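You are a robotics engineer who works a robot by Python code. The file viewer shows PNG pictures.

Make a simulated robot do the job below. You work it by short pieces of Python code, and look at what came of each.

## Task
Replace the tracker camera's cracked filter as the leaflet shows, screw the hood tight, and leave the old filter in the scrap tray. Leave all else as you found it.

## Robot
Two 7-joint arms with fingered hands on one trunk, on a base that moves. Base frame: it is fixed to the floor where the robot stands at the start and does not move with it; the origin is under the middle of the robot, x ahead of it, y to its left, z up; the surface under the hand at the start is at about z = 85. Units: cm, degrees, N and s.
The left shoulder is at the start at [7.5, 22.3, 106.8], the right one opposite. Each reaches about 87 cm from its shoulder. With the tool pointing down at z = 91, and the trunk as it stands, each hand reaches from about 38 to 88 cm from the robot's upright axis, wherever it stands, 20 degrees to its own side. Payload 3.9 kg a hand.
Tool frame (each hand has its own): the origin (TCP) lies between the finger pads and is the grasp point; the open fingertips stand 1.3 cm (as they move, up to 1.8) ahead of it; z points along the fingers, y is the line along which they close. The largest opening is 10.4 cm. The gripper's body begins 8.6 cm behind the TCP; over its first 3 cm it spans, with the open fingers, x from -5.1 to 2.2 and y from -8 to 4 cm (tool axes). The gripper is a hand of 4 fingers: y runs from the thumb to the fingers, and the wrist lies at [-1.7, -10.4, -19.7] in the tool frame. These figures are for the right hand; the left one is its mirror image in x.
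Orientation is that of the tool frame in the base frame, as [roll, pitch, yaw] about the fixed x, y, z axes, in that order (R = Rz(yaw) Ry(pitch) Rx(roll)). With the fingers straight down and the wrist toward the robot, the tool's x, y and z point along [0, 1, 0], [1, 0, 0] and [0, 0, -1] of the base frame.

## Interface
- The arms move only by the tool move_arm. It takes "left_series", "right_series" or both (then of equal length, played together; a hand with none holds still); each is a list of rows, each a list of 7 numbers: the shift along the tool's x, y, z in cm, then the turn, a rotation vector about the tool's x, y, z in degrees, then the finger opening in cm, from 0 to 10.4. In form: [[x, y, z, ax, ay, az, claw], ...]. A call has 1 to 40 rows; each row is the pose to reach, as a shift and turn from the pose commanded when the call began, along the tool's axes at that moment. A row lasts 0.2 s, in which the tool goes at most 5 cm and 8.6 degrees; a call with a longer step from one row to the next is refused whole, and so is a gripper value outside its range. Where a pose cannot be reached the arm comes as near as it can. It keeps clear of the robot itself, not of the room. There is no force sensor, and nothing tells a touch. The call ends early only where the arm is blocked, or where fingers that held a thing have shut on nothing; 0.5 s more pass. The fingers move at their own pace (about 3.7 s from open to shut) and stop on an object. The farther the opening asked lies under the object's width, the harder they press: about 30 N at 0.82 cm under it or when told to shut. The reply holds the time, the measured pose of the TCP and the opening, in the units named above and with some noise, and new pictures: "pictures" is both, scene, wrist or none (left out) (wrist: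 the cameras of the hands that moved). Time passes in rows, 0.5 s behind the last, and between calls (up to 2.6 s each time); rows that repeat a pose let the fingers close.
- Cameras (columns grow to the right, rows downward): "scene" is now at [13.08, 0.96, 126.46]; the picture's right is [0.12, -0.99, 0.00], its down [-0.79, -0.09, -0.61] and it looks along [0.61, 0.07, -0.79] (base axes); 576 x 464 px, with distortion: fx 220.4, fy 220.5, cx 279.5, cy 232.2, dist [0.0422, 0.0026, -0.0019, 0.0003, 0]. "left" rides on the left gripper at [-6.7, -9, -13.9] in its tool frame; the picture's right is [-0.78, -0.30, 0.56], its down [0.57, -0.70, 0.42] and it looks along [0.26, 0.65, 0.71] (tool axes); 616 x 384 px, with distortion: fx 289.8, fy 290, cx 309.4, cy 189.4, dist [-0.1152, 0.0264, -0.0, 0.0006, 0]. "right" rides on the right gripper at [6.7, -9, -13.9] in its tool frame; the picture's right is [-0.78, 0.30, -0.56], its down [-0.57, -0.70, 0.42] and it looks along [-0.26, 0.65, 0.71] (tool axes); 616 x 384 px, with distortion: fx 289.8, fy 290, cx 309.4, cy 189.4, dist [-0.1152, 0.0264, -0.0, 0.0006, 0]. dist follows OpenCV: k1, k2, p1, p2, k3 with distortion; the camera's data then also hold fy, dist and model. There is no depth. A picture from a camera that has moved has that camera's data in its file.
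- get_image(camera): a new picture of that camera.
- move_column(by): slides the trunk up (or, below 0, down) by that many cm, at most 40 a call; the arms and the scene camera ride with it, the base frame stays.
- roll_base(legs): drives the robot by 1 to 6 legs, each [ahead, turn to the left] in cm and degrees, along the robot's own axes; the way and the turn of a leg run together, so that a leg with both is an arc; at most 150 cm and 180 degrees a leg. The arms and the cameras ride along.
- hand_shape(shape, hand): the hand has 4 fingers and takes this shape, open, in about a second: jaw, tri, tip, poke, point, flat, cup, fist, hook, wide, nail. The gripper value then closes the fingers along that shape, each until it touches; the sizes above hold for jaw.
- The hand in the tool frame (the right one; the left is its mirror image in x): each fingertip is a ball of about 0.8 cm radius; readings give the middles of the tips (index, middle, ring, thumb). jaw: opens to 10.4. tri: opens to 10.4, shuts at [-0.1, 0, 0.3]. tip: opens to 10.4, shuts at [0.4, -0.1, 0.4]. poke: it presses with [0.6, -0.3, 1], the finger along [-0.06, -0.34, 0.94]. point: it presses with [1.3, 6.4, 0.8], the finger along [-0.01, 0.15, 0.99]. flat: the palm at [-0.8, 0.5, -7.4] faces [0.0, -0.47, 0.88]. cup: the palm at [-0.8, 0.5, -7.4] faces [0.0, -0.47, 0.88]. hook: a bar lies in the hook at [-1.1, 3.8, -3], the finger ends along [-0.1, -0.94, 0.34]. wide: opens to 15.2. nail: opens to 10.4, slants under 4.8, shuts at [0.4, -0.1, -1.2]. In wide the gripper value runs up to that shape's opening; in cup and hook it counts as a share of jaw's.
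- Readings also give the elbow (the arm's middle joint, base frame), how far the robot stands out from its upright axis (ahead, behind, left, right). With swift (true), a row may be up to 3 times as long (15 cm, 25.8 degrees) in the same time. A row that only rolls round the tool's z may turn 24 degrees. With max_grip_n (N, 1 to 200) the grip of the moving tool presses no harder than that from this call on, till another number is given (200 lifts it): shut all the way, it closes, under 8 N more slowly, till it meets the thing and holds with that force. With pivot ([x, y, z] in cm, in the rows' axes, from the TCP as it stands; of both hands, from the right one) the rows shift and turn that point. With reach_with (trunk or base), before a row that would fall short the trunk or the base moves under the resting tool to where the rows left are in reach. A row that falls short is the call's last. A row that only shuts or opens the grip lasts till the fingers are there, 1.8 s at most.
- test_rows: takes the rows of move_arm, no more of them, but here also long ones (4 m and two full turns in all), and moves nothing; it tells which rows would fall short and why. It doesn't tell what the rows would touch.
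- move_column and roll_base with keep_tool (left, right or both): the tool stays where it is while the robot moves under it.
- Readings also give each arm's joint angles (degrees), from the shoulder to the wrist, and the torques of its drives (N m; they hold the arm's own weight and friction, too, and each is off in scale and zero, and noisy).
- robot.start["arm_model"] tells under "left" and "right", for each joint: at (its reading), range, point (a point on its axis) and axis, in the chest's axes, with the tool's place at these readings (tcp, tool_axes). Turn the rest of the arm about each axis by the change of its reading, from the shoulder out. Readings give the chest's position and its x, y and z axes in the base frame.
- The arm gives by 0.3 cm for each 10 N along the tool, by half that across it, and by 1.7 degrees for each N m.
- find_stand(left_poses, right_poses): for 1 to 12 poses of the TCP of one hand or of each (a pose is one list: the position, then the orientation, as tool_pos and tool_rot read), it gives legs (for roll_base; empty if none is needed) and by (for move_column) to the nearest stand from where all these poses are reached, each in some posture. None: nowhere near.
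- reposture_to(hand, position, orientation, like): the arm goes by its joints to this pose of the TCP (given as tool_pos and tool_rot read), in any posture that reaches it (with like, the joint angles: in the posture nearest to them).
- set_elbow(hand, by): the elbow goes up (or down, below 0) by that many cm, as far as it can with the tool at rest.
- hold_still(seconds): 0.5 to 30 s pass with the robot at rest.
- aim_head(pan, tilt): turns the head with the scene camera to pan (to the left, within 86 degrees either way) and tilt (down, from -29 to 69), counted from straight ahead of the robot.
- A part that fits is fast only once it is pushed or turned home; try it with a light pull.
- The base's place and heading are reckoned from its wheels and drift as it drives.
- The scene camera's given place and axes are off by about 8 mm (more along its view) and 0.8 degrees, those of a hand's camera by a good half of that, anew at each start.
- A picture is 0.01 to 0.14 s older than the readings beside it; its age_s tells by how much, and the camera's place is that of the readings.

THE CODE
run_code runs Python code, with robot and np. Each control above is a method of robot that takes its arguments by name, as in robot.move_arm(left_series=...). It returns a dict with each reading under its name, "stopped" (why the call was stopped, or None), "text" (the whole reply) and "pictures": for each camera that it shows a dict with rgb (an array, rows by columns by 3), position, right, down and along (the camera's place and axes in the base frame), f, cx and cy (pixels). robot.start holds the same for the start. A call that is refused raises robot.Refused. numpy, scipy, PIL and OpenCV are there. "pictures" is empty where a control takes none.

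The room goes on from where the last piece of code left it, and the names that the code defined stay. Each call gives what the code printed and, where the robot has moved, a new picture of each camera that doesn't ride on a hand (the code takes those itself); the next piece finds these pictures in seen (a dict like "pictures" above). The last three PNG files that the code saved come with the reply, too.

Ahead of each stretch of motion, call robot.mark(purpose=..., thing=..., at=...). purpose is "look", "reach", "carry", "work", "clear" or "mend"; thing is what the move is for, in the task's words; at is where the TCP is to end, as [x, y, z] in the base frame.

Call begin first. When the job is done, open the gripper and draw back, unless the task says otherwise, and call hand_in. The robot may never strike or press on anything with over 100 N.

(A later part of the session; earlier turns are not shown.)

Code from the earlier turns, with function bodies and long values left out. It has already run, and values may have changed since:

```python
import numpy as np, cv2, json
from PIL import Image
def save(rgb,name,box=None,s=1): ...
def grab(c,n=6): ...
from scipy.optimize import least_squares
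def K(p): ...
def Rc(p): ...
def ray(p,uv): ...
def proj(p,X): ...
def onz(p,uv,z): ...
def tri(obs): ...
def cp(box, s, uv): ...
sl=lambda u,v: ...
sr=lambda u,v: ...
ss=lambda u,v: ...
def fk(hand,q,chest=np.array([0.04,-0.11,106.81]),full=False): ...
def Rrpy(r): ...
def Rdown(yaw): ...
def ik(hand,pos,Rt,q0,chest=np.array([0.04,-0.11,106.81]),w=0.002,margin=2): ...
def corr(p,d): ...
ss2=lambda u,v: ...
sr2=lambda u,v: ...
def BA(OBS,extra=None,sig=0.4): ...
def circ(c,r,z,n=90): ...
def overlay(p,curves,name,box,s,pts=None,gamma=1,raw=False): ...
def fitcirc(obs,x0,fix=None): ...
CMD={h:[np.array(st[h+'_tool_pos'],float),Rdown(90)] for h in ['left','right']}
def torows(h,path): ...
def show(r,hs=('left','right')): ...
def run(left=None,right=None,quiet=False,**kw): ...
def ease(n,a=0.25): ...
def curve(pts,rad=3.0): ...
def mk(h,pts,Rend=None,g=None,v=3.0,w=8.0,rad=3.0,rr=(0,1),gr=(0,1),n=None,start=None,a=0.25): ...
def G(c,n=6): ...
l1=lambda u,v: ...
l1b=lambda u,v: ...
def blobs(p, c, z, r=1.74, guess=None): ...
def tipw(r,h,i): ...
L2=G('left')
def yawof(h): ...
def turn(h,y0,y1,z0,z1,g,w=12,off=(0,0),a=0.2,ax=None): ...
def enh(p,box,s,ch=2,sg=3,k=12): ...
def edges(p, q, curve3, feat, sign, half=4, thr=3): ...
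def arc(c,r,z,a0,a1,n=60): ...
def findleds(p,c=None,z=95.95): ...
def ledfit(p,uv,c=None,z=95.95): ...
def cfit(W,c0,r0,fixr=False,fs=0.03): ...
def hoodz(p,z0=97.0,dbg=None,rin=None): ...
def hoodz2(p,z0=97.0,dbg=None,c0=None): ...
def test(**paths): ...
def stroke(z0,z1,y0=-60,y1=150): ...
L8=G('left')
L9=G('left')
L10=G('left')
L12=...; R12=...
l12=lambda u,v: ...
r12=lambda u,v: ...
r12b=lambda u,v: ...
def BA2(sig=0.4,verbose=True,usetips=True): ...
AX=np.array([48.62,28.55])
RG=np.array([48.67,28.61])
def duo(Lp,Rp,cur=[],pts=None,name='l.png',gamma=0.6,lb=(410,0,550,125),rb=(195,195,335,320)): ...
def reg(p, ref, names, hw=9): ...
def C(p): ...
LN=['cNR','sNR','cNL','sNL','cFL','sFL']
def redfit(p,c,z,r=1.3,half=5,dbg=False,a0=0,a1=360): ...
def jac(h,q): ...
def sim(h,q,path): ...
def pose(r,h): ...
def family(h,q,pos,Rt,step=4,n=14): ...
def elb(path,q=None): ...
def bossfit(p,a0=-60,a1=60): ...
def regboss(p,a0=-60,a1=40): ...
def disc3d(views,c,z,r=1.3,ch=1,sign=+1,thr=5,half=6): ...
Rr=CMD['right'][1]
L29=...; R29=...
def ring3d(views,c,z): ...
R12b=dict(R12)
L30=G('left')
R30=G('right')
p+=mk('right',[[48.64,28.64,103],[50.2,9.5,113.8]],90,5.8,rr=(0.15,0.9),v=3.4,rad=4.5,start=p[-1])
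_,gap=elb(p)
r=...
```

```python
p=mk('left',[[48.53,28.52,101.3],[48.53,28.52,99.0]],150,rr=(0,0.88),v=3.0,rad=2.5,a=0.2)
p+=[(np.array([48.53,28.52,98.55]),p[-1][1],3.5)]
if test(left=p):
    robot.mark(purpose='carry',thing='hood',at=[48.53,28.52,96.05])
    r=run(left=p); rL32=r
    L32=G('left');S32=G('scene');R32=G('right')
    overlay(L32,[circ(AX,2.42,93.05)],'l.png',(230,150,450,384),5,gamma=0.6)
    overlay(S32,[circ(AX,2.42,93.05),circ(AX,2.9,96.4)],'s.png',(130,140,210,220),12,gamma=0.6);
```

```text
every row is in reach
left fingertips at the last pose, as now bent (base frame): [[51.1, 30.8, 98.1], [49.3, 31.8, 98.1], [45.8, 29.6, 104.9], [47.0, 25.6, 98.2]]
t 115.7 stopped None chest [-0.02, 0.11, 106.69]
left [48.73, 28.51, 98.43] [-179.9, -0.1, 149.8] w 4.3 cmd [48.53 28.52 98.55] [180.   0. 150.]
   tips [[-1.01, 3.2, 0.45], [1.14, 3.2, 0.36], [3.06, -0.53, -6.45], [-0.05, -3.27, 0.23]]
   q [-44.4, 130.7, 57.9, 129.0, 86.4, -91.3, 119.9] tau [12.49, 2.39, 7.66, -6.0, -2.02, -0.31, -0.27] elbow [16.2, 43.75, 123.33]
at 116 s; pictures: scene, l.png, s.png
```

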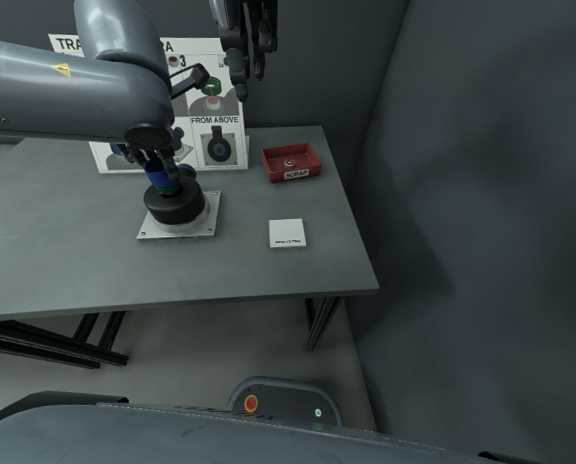

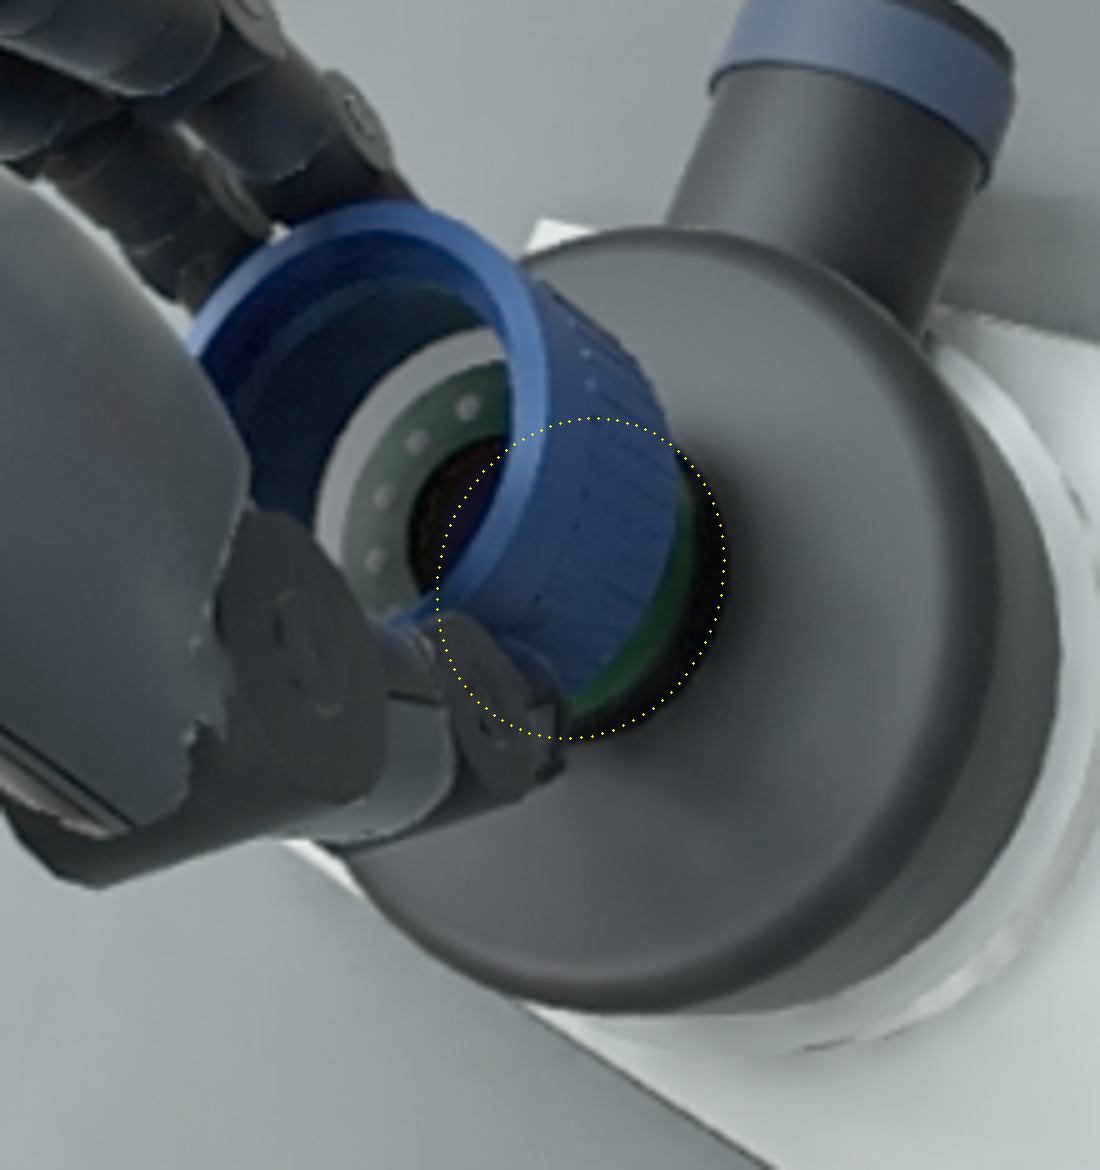

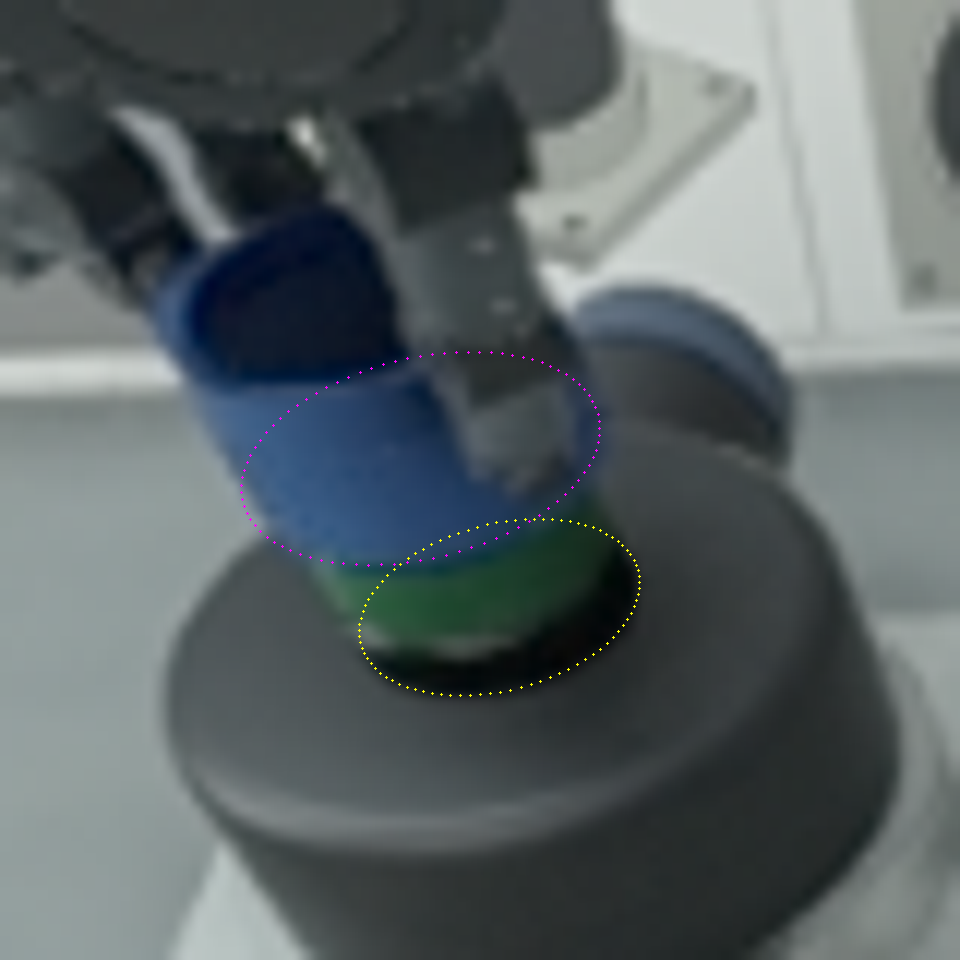

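```python
def gen(p,c,r,z,a0,a1,feat,sign,fixr=True,half=4,thr=2):
    q=C(p); az=np.degrees(np.arctan2(q['position'][1]-c[1],q['position'][0]-c[0]))
    for it in range(2):
        E=edges(p,q,arc(c,r,z,az+a0,az+a1,70),feat,sign,half=half if it==0 else 2,thr=thr)
        x,res=cfit(onz(q,E,z),c,r,fixr); c=x[:2]; r=x[2]
    return x.round(3),round(res,3),len(E)
def camz(p): return C(p)['position'][2]
for nm,p in [('L8',L8),('L9',L9),('L10',L10),('L32',L32)]:
    a=np.asarray(p['rgb'],float); zt=camz(p)-camz(L8)+97.17
    print(nm,'camz',round(camz(p),2),'zt',round(zt,2))
    print('  rim in',gen(p,AX,2.51,zt,-40,170,a[...,2]-a[...,0],+1,False))
    print('  bottom out',gen(p,AX,2.9,zt-3.25,-20,60,a[...,2]-a[...,1],-1,True))
    print('  body',gen(p,AX,5.9,92.45,110,160,a.mean(2),+1,True))
    if nm in('L10','L32'):
        print('  bottom in',gen(p,AX,2.51,zt-3.25,125,210,a.mean(2),-1,True))
        print('  boss',bossfit(p,-50,50))
p=L32;print('ring far edge',gen(p,AX,2.45,95.66,125,210,np.asarray(p['rgb'],float)[...,0],+1,True))
print('leds',ledfit(p,np.array([cp((230,150),5,u) for u in [(467,406),(416,441),(381,496),(374,560)]]),z=95.74))
a=np.asarray(S32['rgb'],float)
for z in (96.2,96.35): print('scene hood bottom',z,gen(S32,AX,2.9,z,-85,40,a[...,2]-a[...,1],-1,True,half=2))
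print('scene boss',bossfit(S32,-70,70))
```

```text
L8 camz 109.87 zt 97.17
  rim in (array([48.605, 28.495,  2.54 ]), np.float64(0.008), 68)
  bottom out (array([48.591, 28.446,  2.9  ]), np.float64(0.006), 70)
  body (array([48.546, 28.71 ,  5.9  ]), np.float64(0.01), 45)
L9 camz 110.28 zt 97.59
  rim in (array([48.644, 28.759,  2.54 ]), np.float64(0.008), 69)
  bottom out (array([48.64 , 28.682,  2.9  ]), np.float64(0.005), 70)
  body (array([48.497, 28.866,  5.9  ]), np.float64(0.01), 45)
L10 camz 114.44 zt 101.74
  rim in (array([48.659, 28.678,  2.56 ]), np.float64(0.008), 68)
  bottom out (array([48.679, 28.635,  2.9  ]), np.float64(0.009), 70)
  body (array([48.636, 28.667,  5.9  ]), np.float64(0.014), 59)
  bottom in (array([48.674, 28.724,  2.51 ]), np.float64(0.006), 70)
  boss (array([48.65373851, 28.48411552]), np.float64(0.007459230053215471), 60)
L32 camz 112.33 zt 99.64
  rim in (array([48.818, 28.424,  2.546]), np.float64(0.008), 67)
  bottom out (array([48.791, 28.345,  2.9  ]), np.float64(0.004), 70)
  body (array([48.604, 28.726,  5.9  ]), np.float64(0.01), 37)
  bottom in (array([48.821, 28.476,  2.51 ]), np.float64(0.003), 70)
  boss (array([48.61006338, 28.4399328 ]), np.float64(0.0087577767405147), 60)
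ring far edge (array([48.636, 28.53 ,  2.45 ]), np.float64(0.006), 70)
leds (array([48.62689146, 28.59314488, 14.70342282]), array([0.06544438, 0.03121529, 0.03121525, 0.02081708]))
scene hood bottom 96.2 (array([48.788, 28.414,  2.9  ]), np.float64(0.019), 70)
scene hood bottom 96.35 (array([48.626, 28.273,  2.9  ]), np.float64(0.018), 70)
scene boss (array([48.51268731, 28.46168047]), np.float64(0.0198407515642689), 60)
at 116 s; pictures: none, as the robot has not moved
```

```python
Rl=CMD['left'][1]
p=[(np.array([48.40,28.59,z]),Rl,3.5) for z in (98.35,98.05,97.75,97.45)]
r=run(left=p); rL33=r
L33=G('left');S33=G('scene')
def hoodrep(p):
    a=np.asarray(p['rgb'],float); zt=camz(p)-camz(L8)+97.17
    print('zt',round(zt,2),'rim in',gen(p,AX,2.51,zt,-40,170,a[...,2]-a[...,0],+1,False),'body',gen(p,AX,5.9,92.45,110,160,a.mean(2),+1,True))
hoodrep(L33)
Image.fromarray(np.hstack([overlay(x,[],None,(250,170,450,370),4,gamma=0.6) for x in (L32,L33)])).save('l.png')
overlay(S33,[circ(AX,2.42,93.05),circ(AX,2.9,95.2)],'s.png',(130,140,210,220),12,gamma=0.6);
```

```text
t 117.0 stopped None chest [-0.03, 0.1, 106.69]
left [48.56, 28.6, 97.37] [180.0, -0.1, 149.9] w 4.3 cmd [48.4  28.59 97.45] [180.   0. 150.]
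   tips [[-1.01, 3.2, 0.45], [1.14, 3.2, 0.36], [3.06, -0.53, -6.45], [-0.05, -3.27, 0.23]]
   q [-45.1, 130.5, 56.8, 130.1, 85.1, -90.3, 121.1] tau [11.59, 2.09, 7.43, -6.07, -2.09, -0.21, -0.23] elbow [16.15, 44.27, 122.84]
zt 98.18 rim in (array([48.644, 28.575,  2.552]), np.float64(0.01), 68) body (array([48.596, 28.521,  5.9  ]), np.float64(0.007), 46)
at 117 s; pictures: scene, l.png, s.png
```

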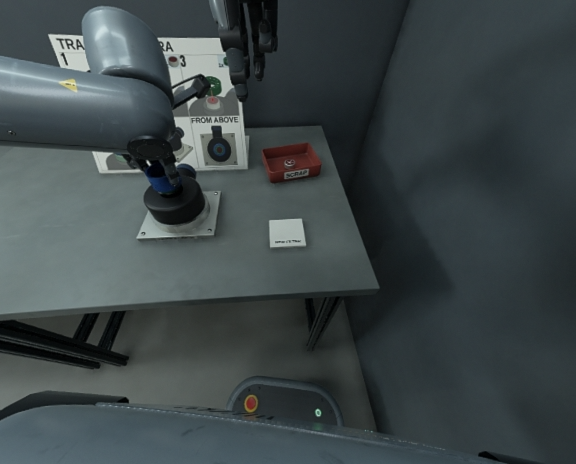

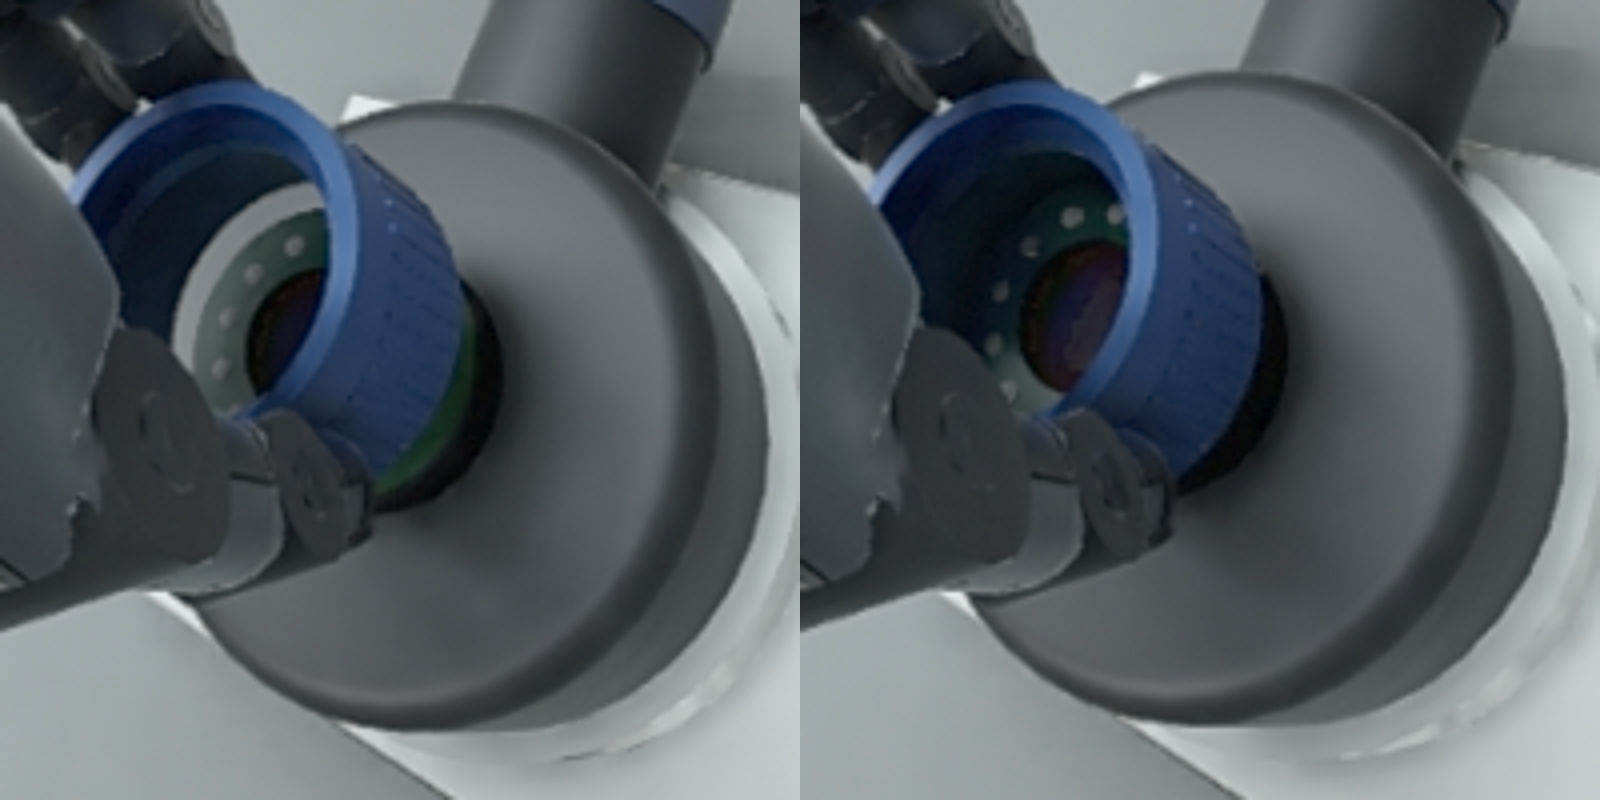

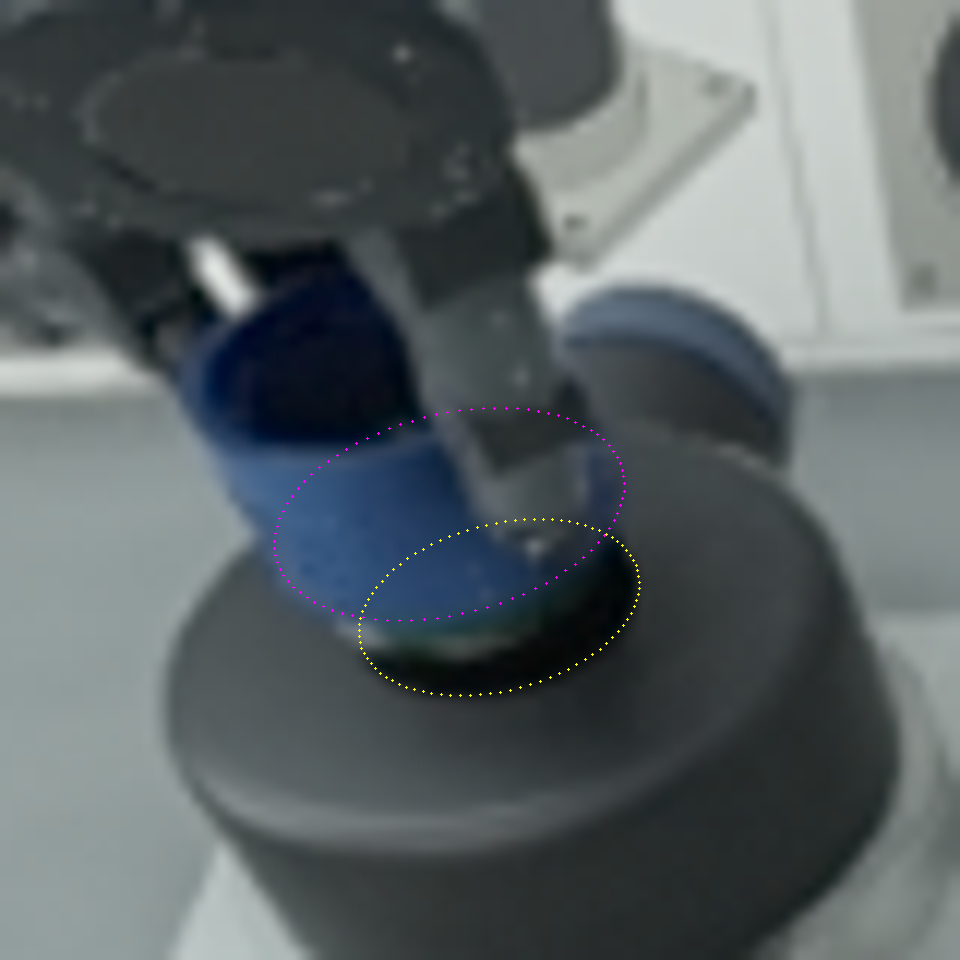

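```python
robot.mark(purpose='work',thing='hood',at=[48.55,28.6,95.8])
a0=np.array([48.43,28.55]);a1=np.array([48.58,28.6])
p=[(np.r_[a0,z],Rl,3.5) for z in (97.15,96.75,96.35,96.05,95.9)]
t=turn('left',150,-60,95.9,95.78,3.5,w=14,ax=a0)
us=ease(len(t),0.2)
p+=[(x+np.r_[(a1-a0)*u,0],Rm,g) for (x,Rm,g),u in zip(t,us)]
if test(left=p):
    r=run(left=p); rL34=r
    L34=G('left');S34=G('scene');R34=G('right')
    for nm,x,z in [('L2',L2,96.75),('L8',L8,97.15)]: print(nm,end=' ');hoodz2(x,z0=z+0.2,c0=[48.6,28.6] if nm=='L2' else [48.62,28.35])
    hoodz2(L34,z0=97.3,dbg='d.png',c0=[48.7,28.7])
    overlay(S34,[circ(AX,2.9,93.5)],'s.png',(130,140,210,220),12,gamma=0.6);
```

```text
every row is in reach
left fingertips at the last pose, as now bent (base frame): [[45.4, 27.8, 95.3], [46.5, 26.0, 95.4], [50.6, 26.2, 102.2], [51.5, 30.2, 95.5]]
t 122.3 stopped None chest [-0.05, -0.04, 106.74]
left [48.5, 28.76, 96.03] [-179.6, -0.3, -59.5] w 4.32 cmd [48.58 28.6  95.78] [180.   0. -60.]
   tips [[-1.01, 3.2, 0.45], [1.09, 3.14, 0.32], [3.06, -0.53, -6.45], [0.07, -3.33, 0.29]]
   q [-66.4, 146.5, 69.5, 78.6, 150.9, -104.5, -122.6] tau [15.15, 0.65, 6.96, -4.18, 0.2, -0.2, -0.37] elbow [23.97, 39.56, 121.17]
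L2 bore [48.589 28.738  1.248] 0.009 rim [48.597 28.748  2.483] 0.006 body [48.661 28.658  5.9  ] 0.009 | rim z 96.939 96.845 side -0.009
L8 bore [48.619 28.327  1.263] 0.005 rim [48.623 28.335  2.504] 0.008 body [48.513 28.472  5.9  ] 0.01 | rim z 97.358 97.184 side 0.005
bore [48.76  28.636  1.258] 0.005 rim [48.715 28.671  2.504] 0.006 body [48.718 28.606  5.9  ] 0.012 | rim z 97.284 97.234 side 0.056
at 122 s; pictures: scene, d.png, s.png
```

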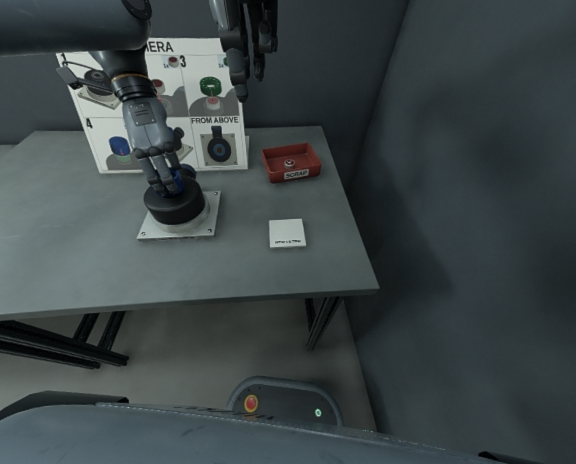

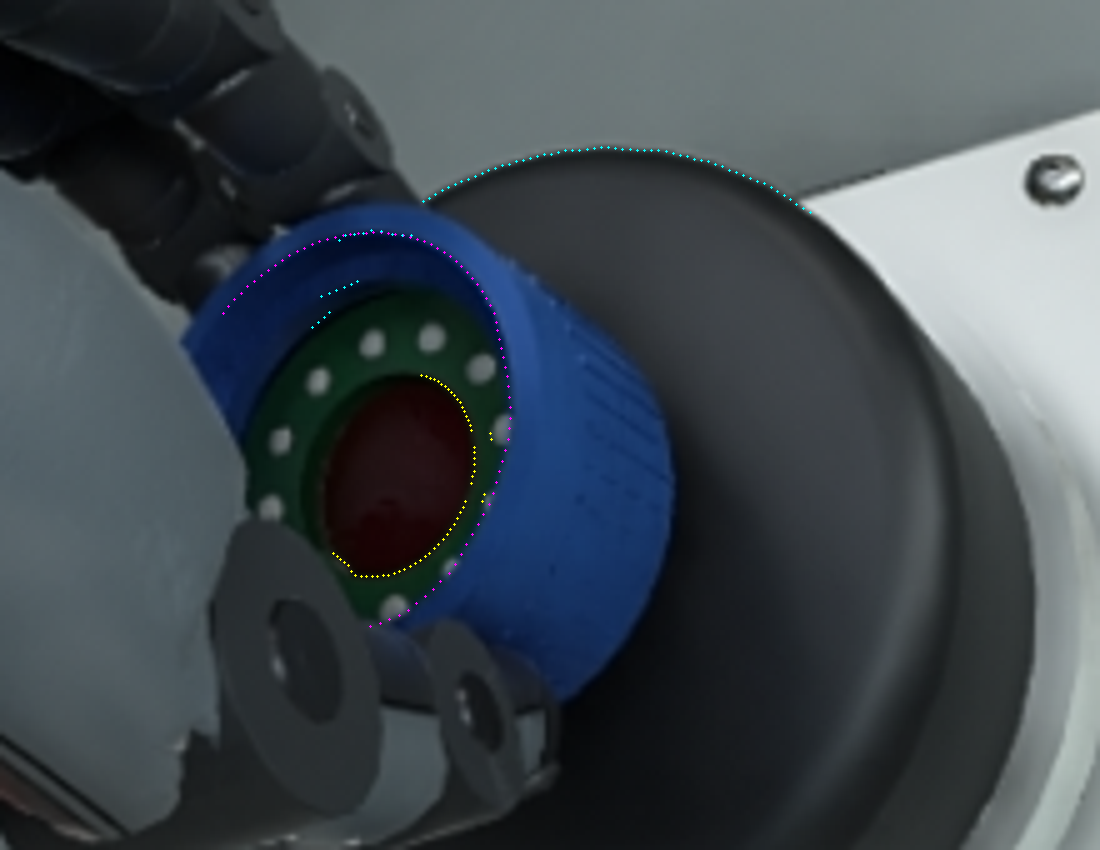

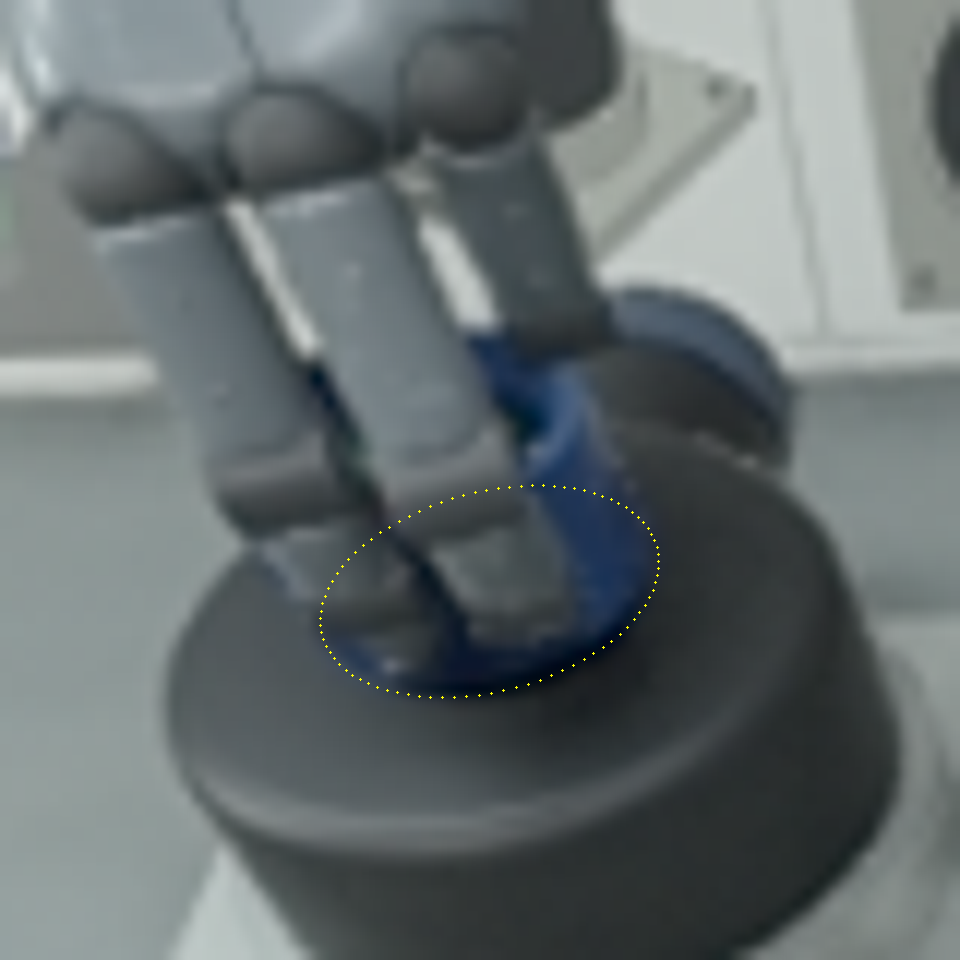

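```python
AXT=np.array([48.54,28.6])
def stroke2(z0,z1,y0=150,y1=-60,w=16):
    p=[(CMD['left'][0],CMD['left'][1],6.8)]
    p+=turn('left',yawof('left'),y0,CMD['left'][0][2],z0,6.8,w=21,ax=AXT)
    p+=[(p[-1][0],p[-1][1],3.5)]
    p+=turn('left',y0,y1,z0,z1,3.5,w=w,ax=AXT)
    return p
r=run(left=stroke2(95.9,95.73)); rL35=r
L35=G('left');hoodz2(L35,z0=97.2,dbg='d.png',c0=[48.7,28.65])
```

```text
t 130.9 stopped None chest [-0.05, 0.0, 106.77]
left [48.46, 28.88, 95.79] [-179.8, -0.2, -59.5] w 4.33 cmd [48.54 28.6  95.73] [180.   0. -60.]
   tips [[-1.01, 3.2, 0.45], [1.05, 3.27, 0.4], [3.04, -0.34, -6.39], [0.07, -3.33, 0.29]]
   q [-65.7, 146.9, 68.1, 78.4, 151.4, -104.2, -123.1] tau [18.72, 0.32, 7.96, -4.7, 0.6, -0.03, -0.37] elbow [24.39, 39.35, 121.45]
bore [48.775 28.72   1.255] 0.005 rim [48.736 28.737  2.507] 0.006 body [48.738 28.676  5.9  ] 0.013 | rim z 97.2 97.14 side 0.043
at 131 s; pictures: scene, d.png
```

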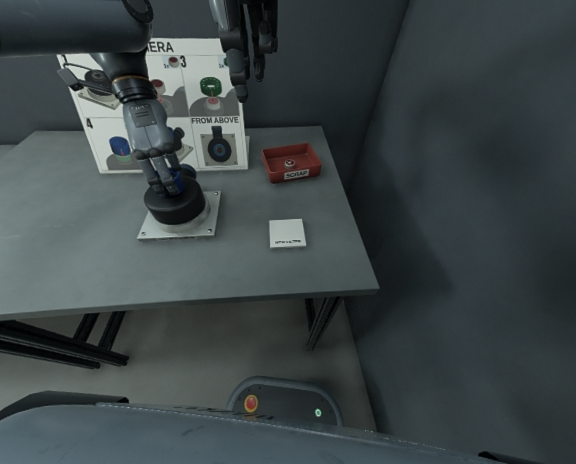

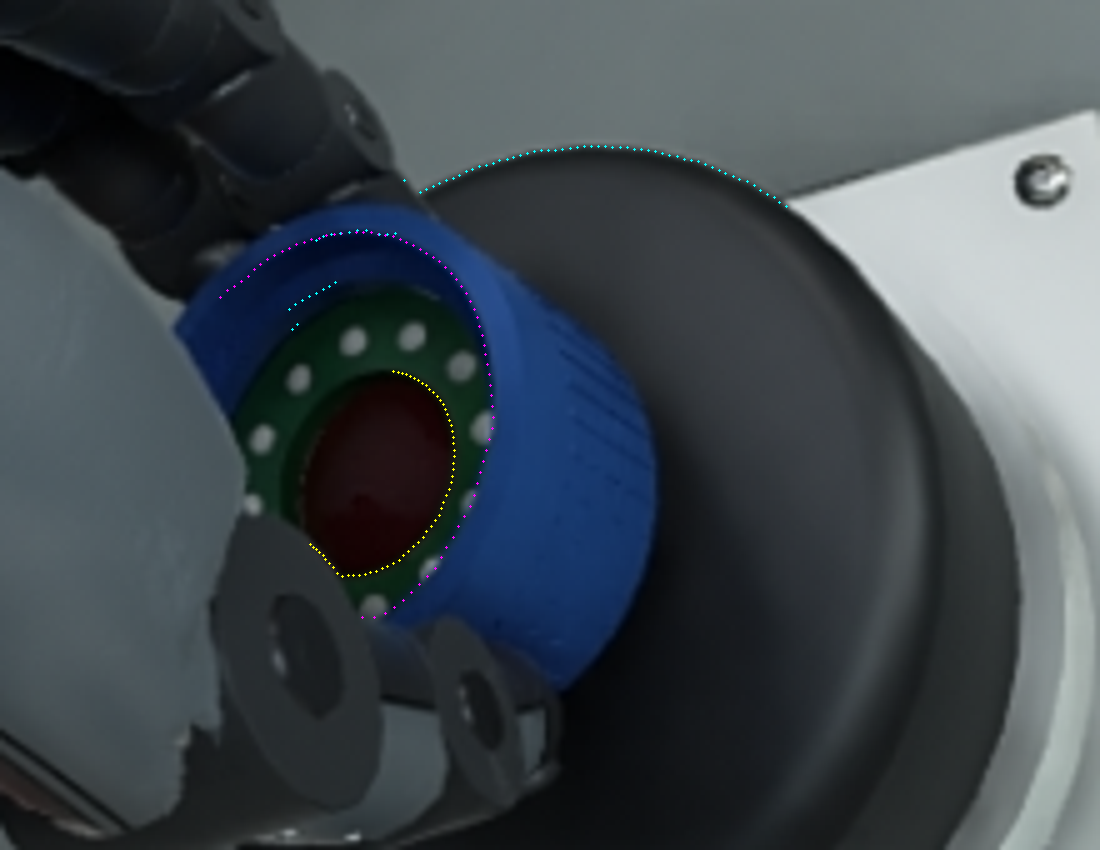

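```python
AXT=np.array([48.54,28.55])
r=run(left=stroke2(95.82,95.67)); rL36=r
L36=G('left');hoodz2(L36,z0=97.1,dbg='d.png',c0=[48.72,28.68])
if not r['stopped']:
    r=run(left=stroke2(95.73,95.58)); rL37=r
    L37=G('left');hoodz2(L37,z0=97.0,dbg='d2.png',c0=[48.72,28.68])
```

```text
t 139.6 stopped None chest [-0.01, 0.01, 106.73]
left [48.46, 28.73, 95.64] [-179.8, -0.4, -59.7] w 4.29 cmd [48.54 28.55 95.67] [180.   0. -60.]
   tips [[-1.01, 3.2, 0.45], [1.11, 3.18, 0.43], [3.03, -0.48, -6.36], [-0.08, -3.26, 0.35]]
   q [-65.7, 146.8, 68.1, 78.7, 151.5, -104.0, -123.4] tau [18.15, 0.83, 7.9, -3.75, 0.66, -0.07, -0.33] elbow [24.09, 39.28, 121.47]
bore [48.706 28.567  1.225] 0.014 rim [48.666 28.497  2.539] 0.01 body [48.646 28.436  5.9  ] 0.012 | rim z 97.19 97.029 side 0.01
t 148.2 stopped None chest [-0.03, -0.05, 106.71]
left [48.41, 28.69, 95.52] [-179.9, -0.3, -59.7] w 4.28 cmd [48.54 28.55 95.58] [180.   0. -60.]
   tips [[-1.01, 3.2, 0.45], [1.1, 3.06, 0.4], [3.0, -0.36, -6.44], [0.01, -3.46, 0.32]]
   q [-65.8, 146.8, 68.1, 78.6, 151.6, -104.0, -123.4] tau [18.74, 0.15, 8.49, -6.79, -0.72, 0.04, -0.31] elbow [24.12, 39.73, 120.68]
bore [48.718 28.711  1.252] 0.004 rim [48.66  28.716  2.496] 0.007 body [48.683 28.669  5.9  ] 0.008 | rim z 97.02 96.963 side 0.056
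at 148 s; pictures: scene, d.png, d2.png
```

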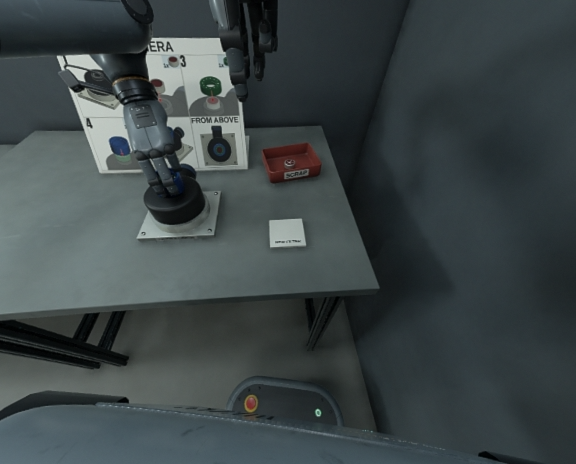

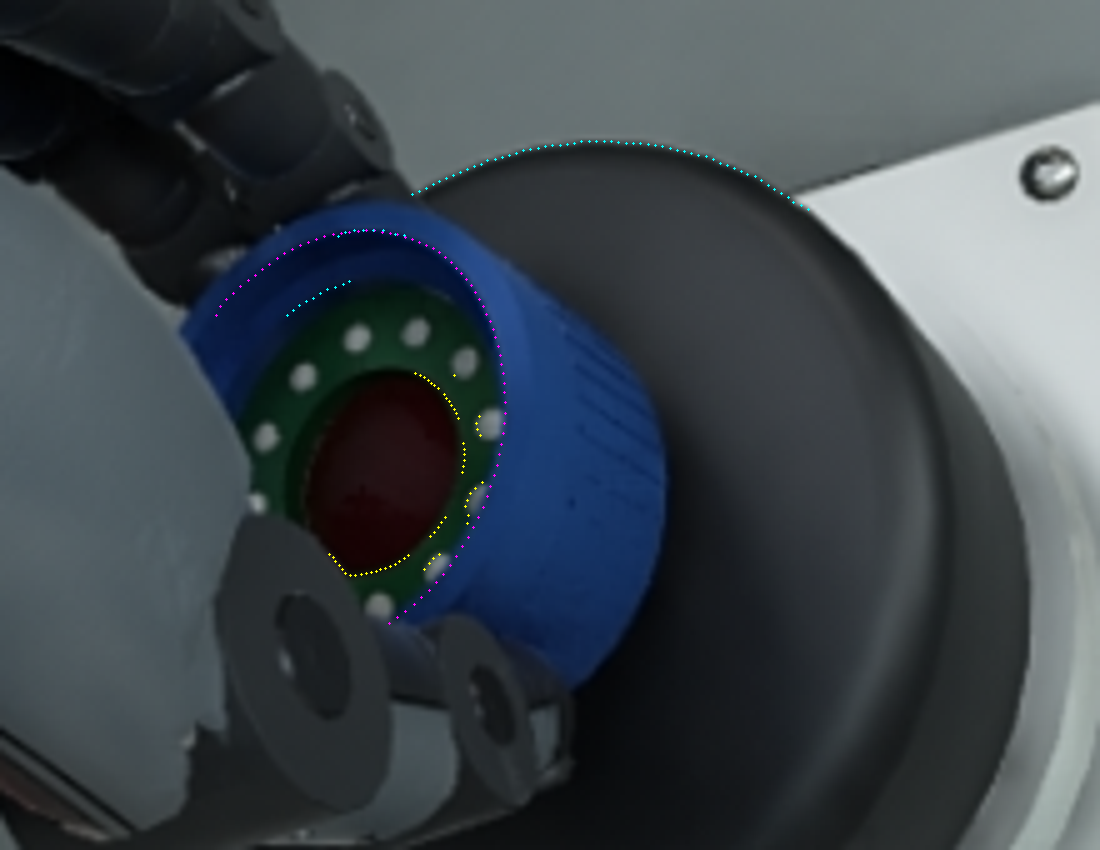

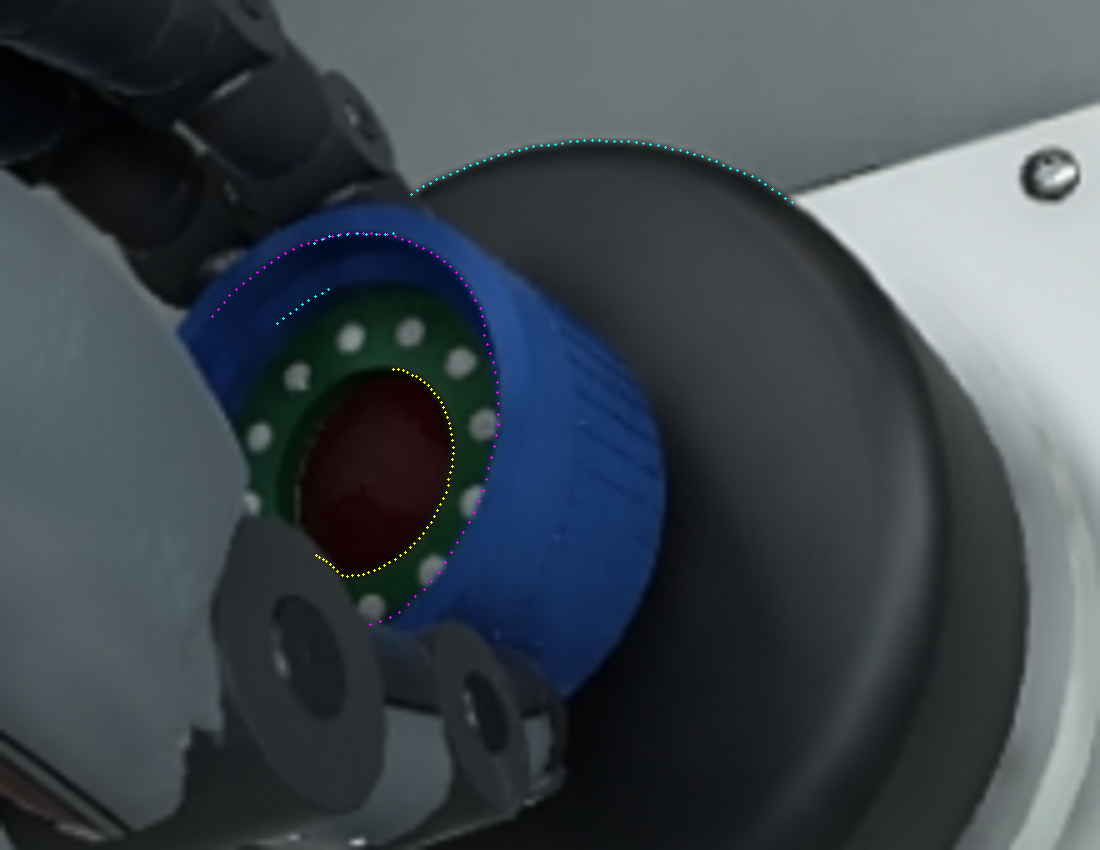

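```python
AXT=np.array([48.54,28.58])
r=run(left=stroke2(95.64,95.52,w=14)); rL38=r
L38=G('left');hoodz2(L38,z0=96.95,dbg='d.png',c0=[48.72,28.68])
```

```text
t 157.3 stopped None chest [-0.01, 0.01, 106.68]
left [48.45, 28.73, 95.49] [-179.7, -0.3, -59.8] w 4.29 cmd [48.54 28.58 95.52] [180.   0. -60.]
   tips [[-1.01, 3.2, 0.45], [1.08, 3.17, 0.42], [2.96, -0.55, -6.42], [0.0, -3.22, 0.33]]
   q [-65.0, 147.1, 67.0, 78.7, 151.9, -103.8, -123.7] tau [17.35, 0.7, 7.49, -4.52, 0.42, -0.47, -0.24] elbow [24.19, 39.19, 121.14]
bore [48.663 28.688  1.252] 0.004 rim [48.612 28.734  2.473] 0.008 body [48.641 28.666  5.9  ] 0.008 | rim z 96.925 96.893 side 0.065
at 157 s; pictures: scene, d.png
```

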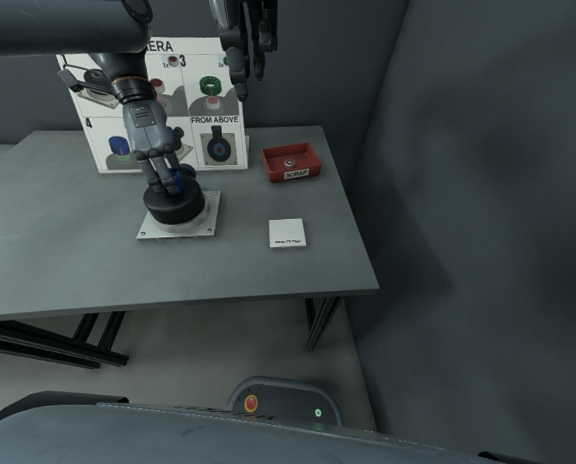

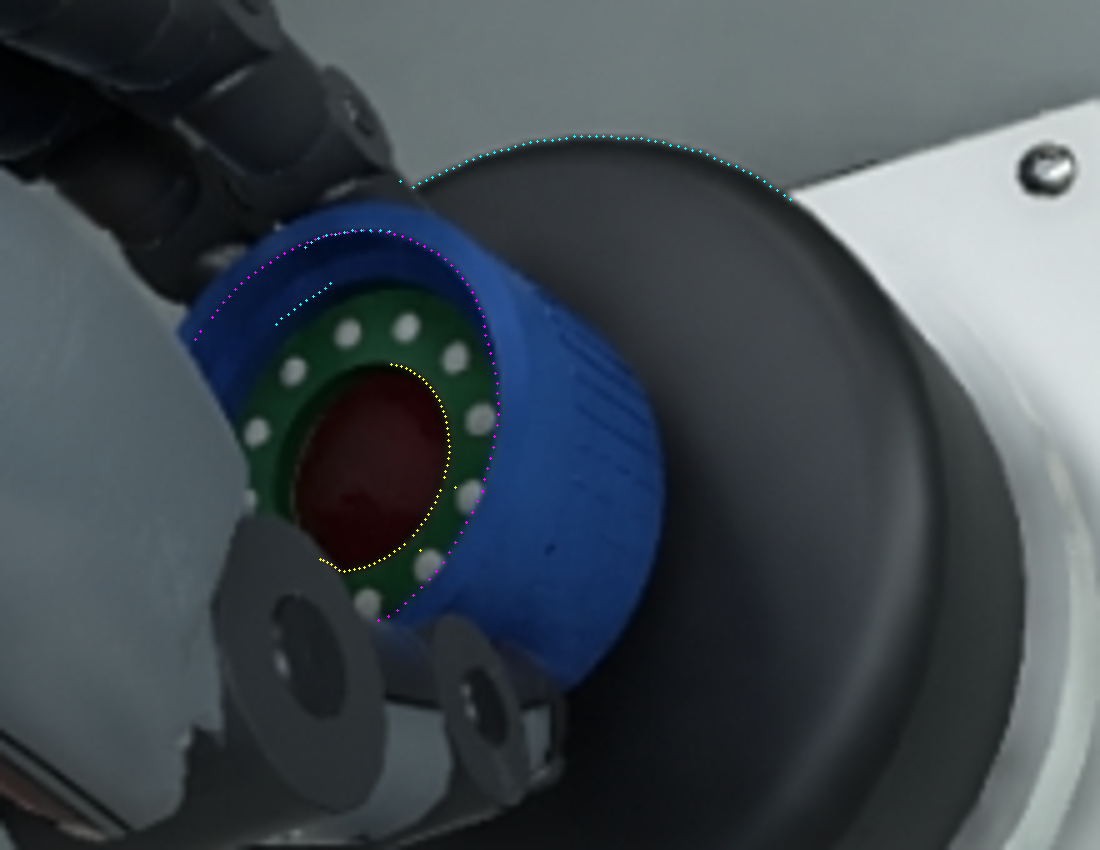

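```python
r=run(left=stroke2(95.56,95.52,y0=90,y1=30,w=8)); rL39=r
L39=G('left');hoodz2(L39,z0=96.93,dbg='d.png',c0=[48.62,28.6])
```

```text
t 163.7 stopped None chest [-0.07, -0.06, 106.57]
left [48.48, 28.46, 95.5] [179.9, 0.3, 30.3] w 4.27 cmd [48.54 28.58 95.52] [180.   0.  30.]
   tips [[-0.99, 3.12, 0.47], [1.12, 3.17, 0.45], [2.96, -0.55, -6.42], [0.0, -3.4, 0.24]]
   q [-37.2, 115.6, 45.0, 114.4, 135.7, -54.0, -37.4] tau [12.22, 5.7, 9.15, -7.38, -1.31, 1.45, -0.52] elbow [11.2, 48.18, 119.1]
bore [48.457 28.558  1.268] 0.014 rim [48.442 28.6    2.516] 0.013 body [48.449 28.609  5.9  ] 0.01 | rim z 96.897 96.927 side -0.033
at 164 s; pictures: scene, d.png
```

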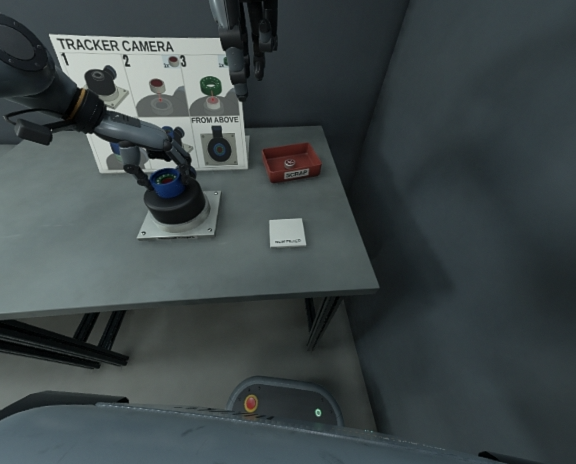

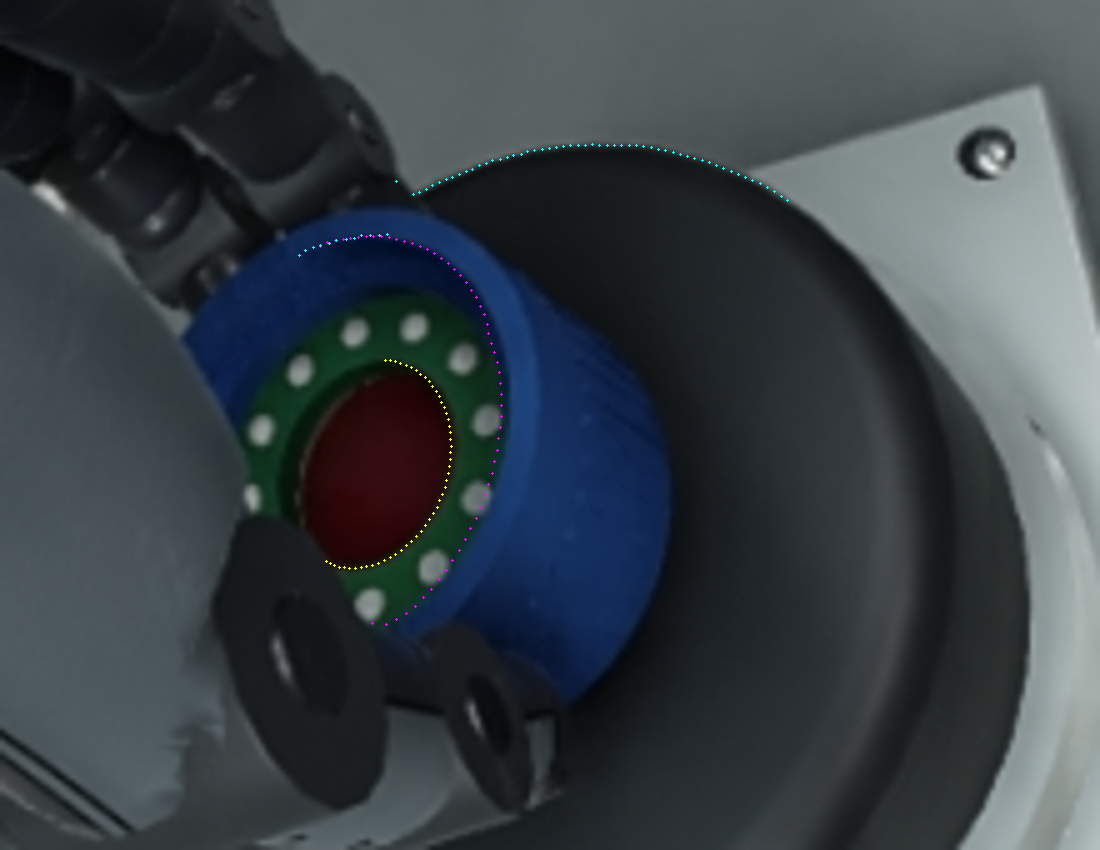

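```python
r=run(left=turn('left',30,-7,95.52,95.5,3.5,w=7,ax=AXT)); rL40=r
L40=G('left');hoodz2(L40,z0=96.93,dbg='d.png',c0=[48.6,28.62])
Image.fromarray(np.hstack([enh(p,(300,180,375,300),6) for p in (L38,L39,L40)])).save('e.png')
```

```text
t 165.5 stopped None chest [-0.14, 0.08, 106.67]
left [48.52, 28.67, 95.56] [179.8, 0.1, -6.8] w 4.28 cmd [48.54 28.58 95.5 ] [180.   0.  -7.]
   tips [[-1.0, 3.19, 0.37], [1.12, 3.17, 0.45], [2.96, -0.55, -6.42], [0.0, -3.4, 0.24]]
   q [-53.7, 131.2, 56.2, 93.4, 157.0, -75.2, -82.2] tau [15.58, 3.32, 8.71, -7.46, -0.06, 1.05, -0.54] elbow [17.83, 44.36, 121.73]
bore [48.652 28.614  1.247] 0.005 rim [48.594 28.671  2.473] 0.007 body [48.688 28.631  5.9  ] 0.009 | rim z 96.844 96.841 side 0.023
at 165 s; pictures: scene, d.png, e.png
```

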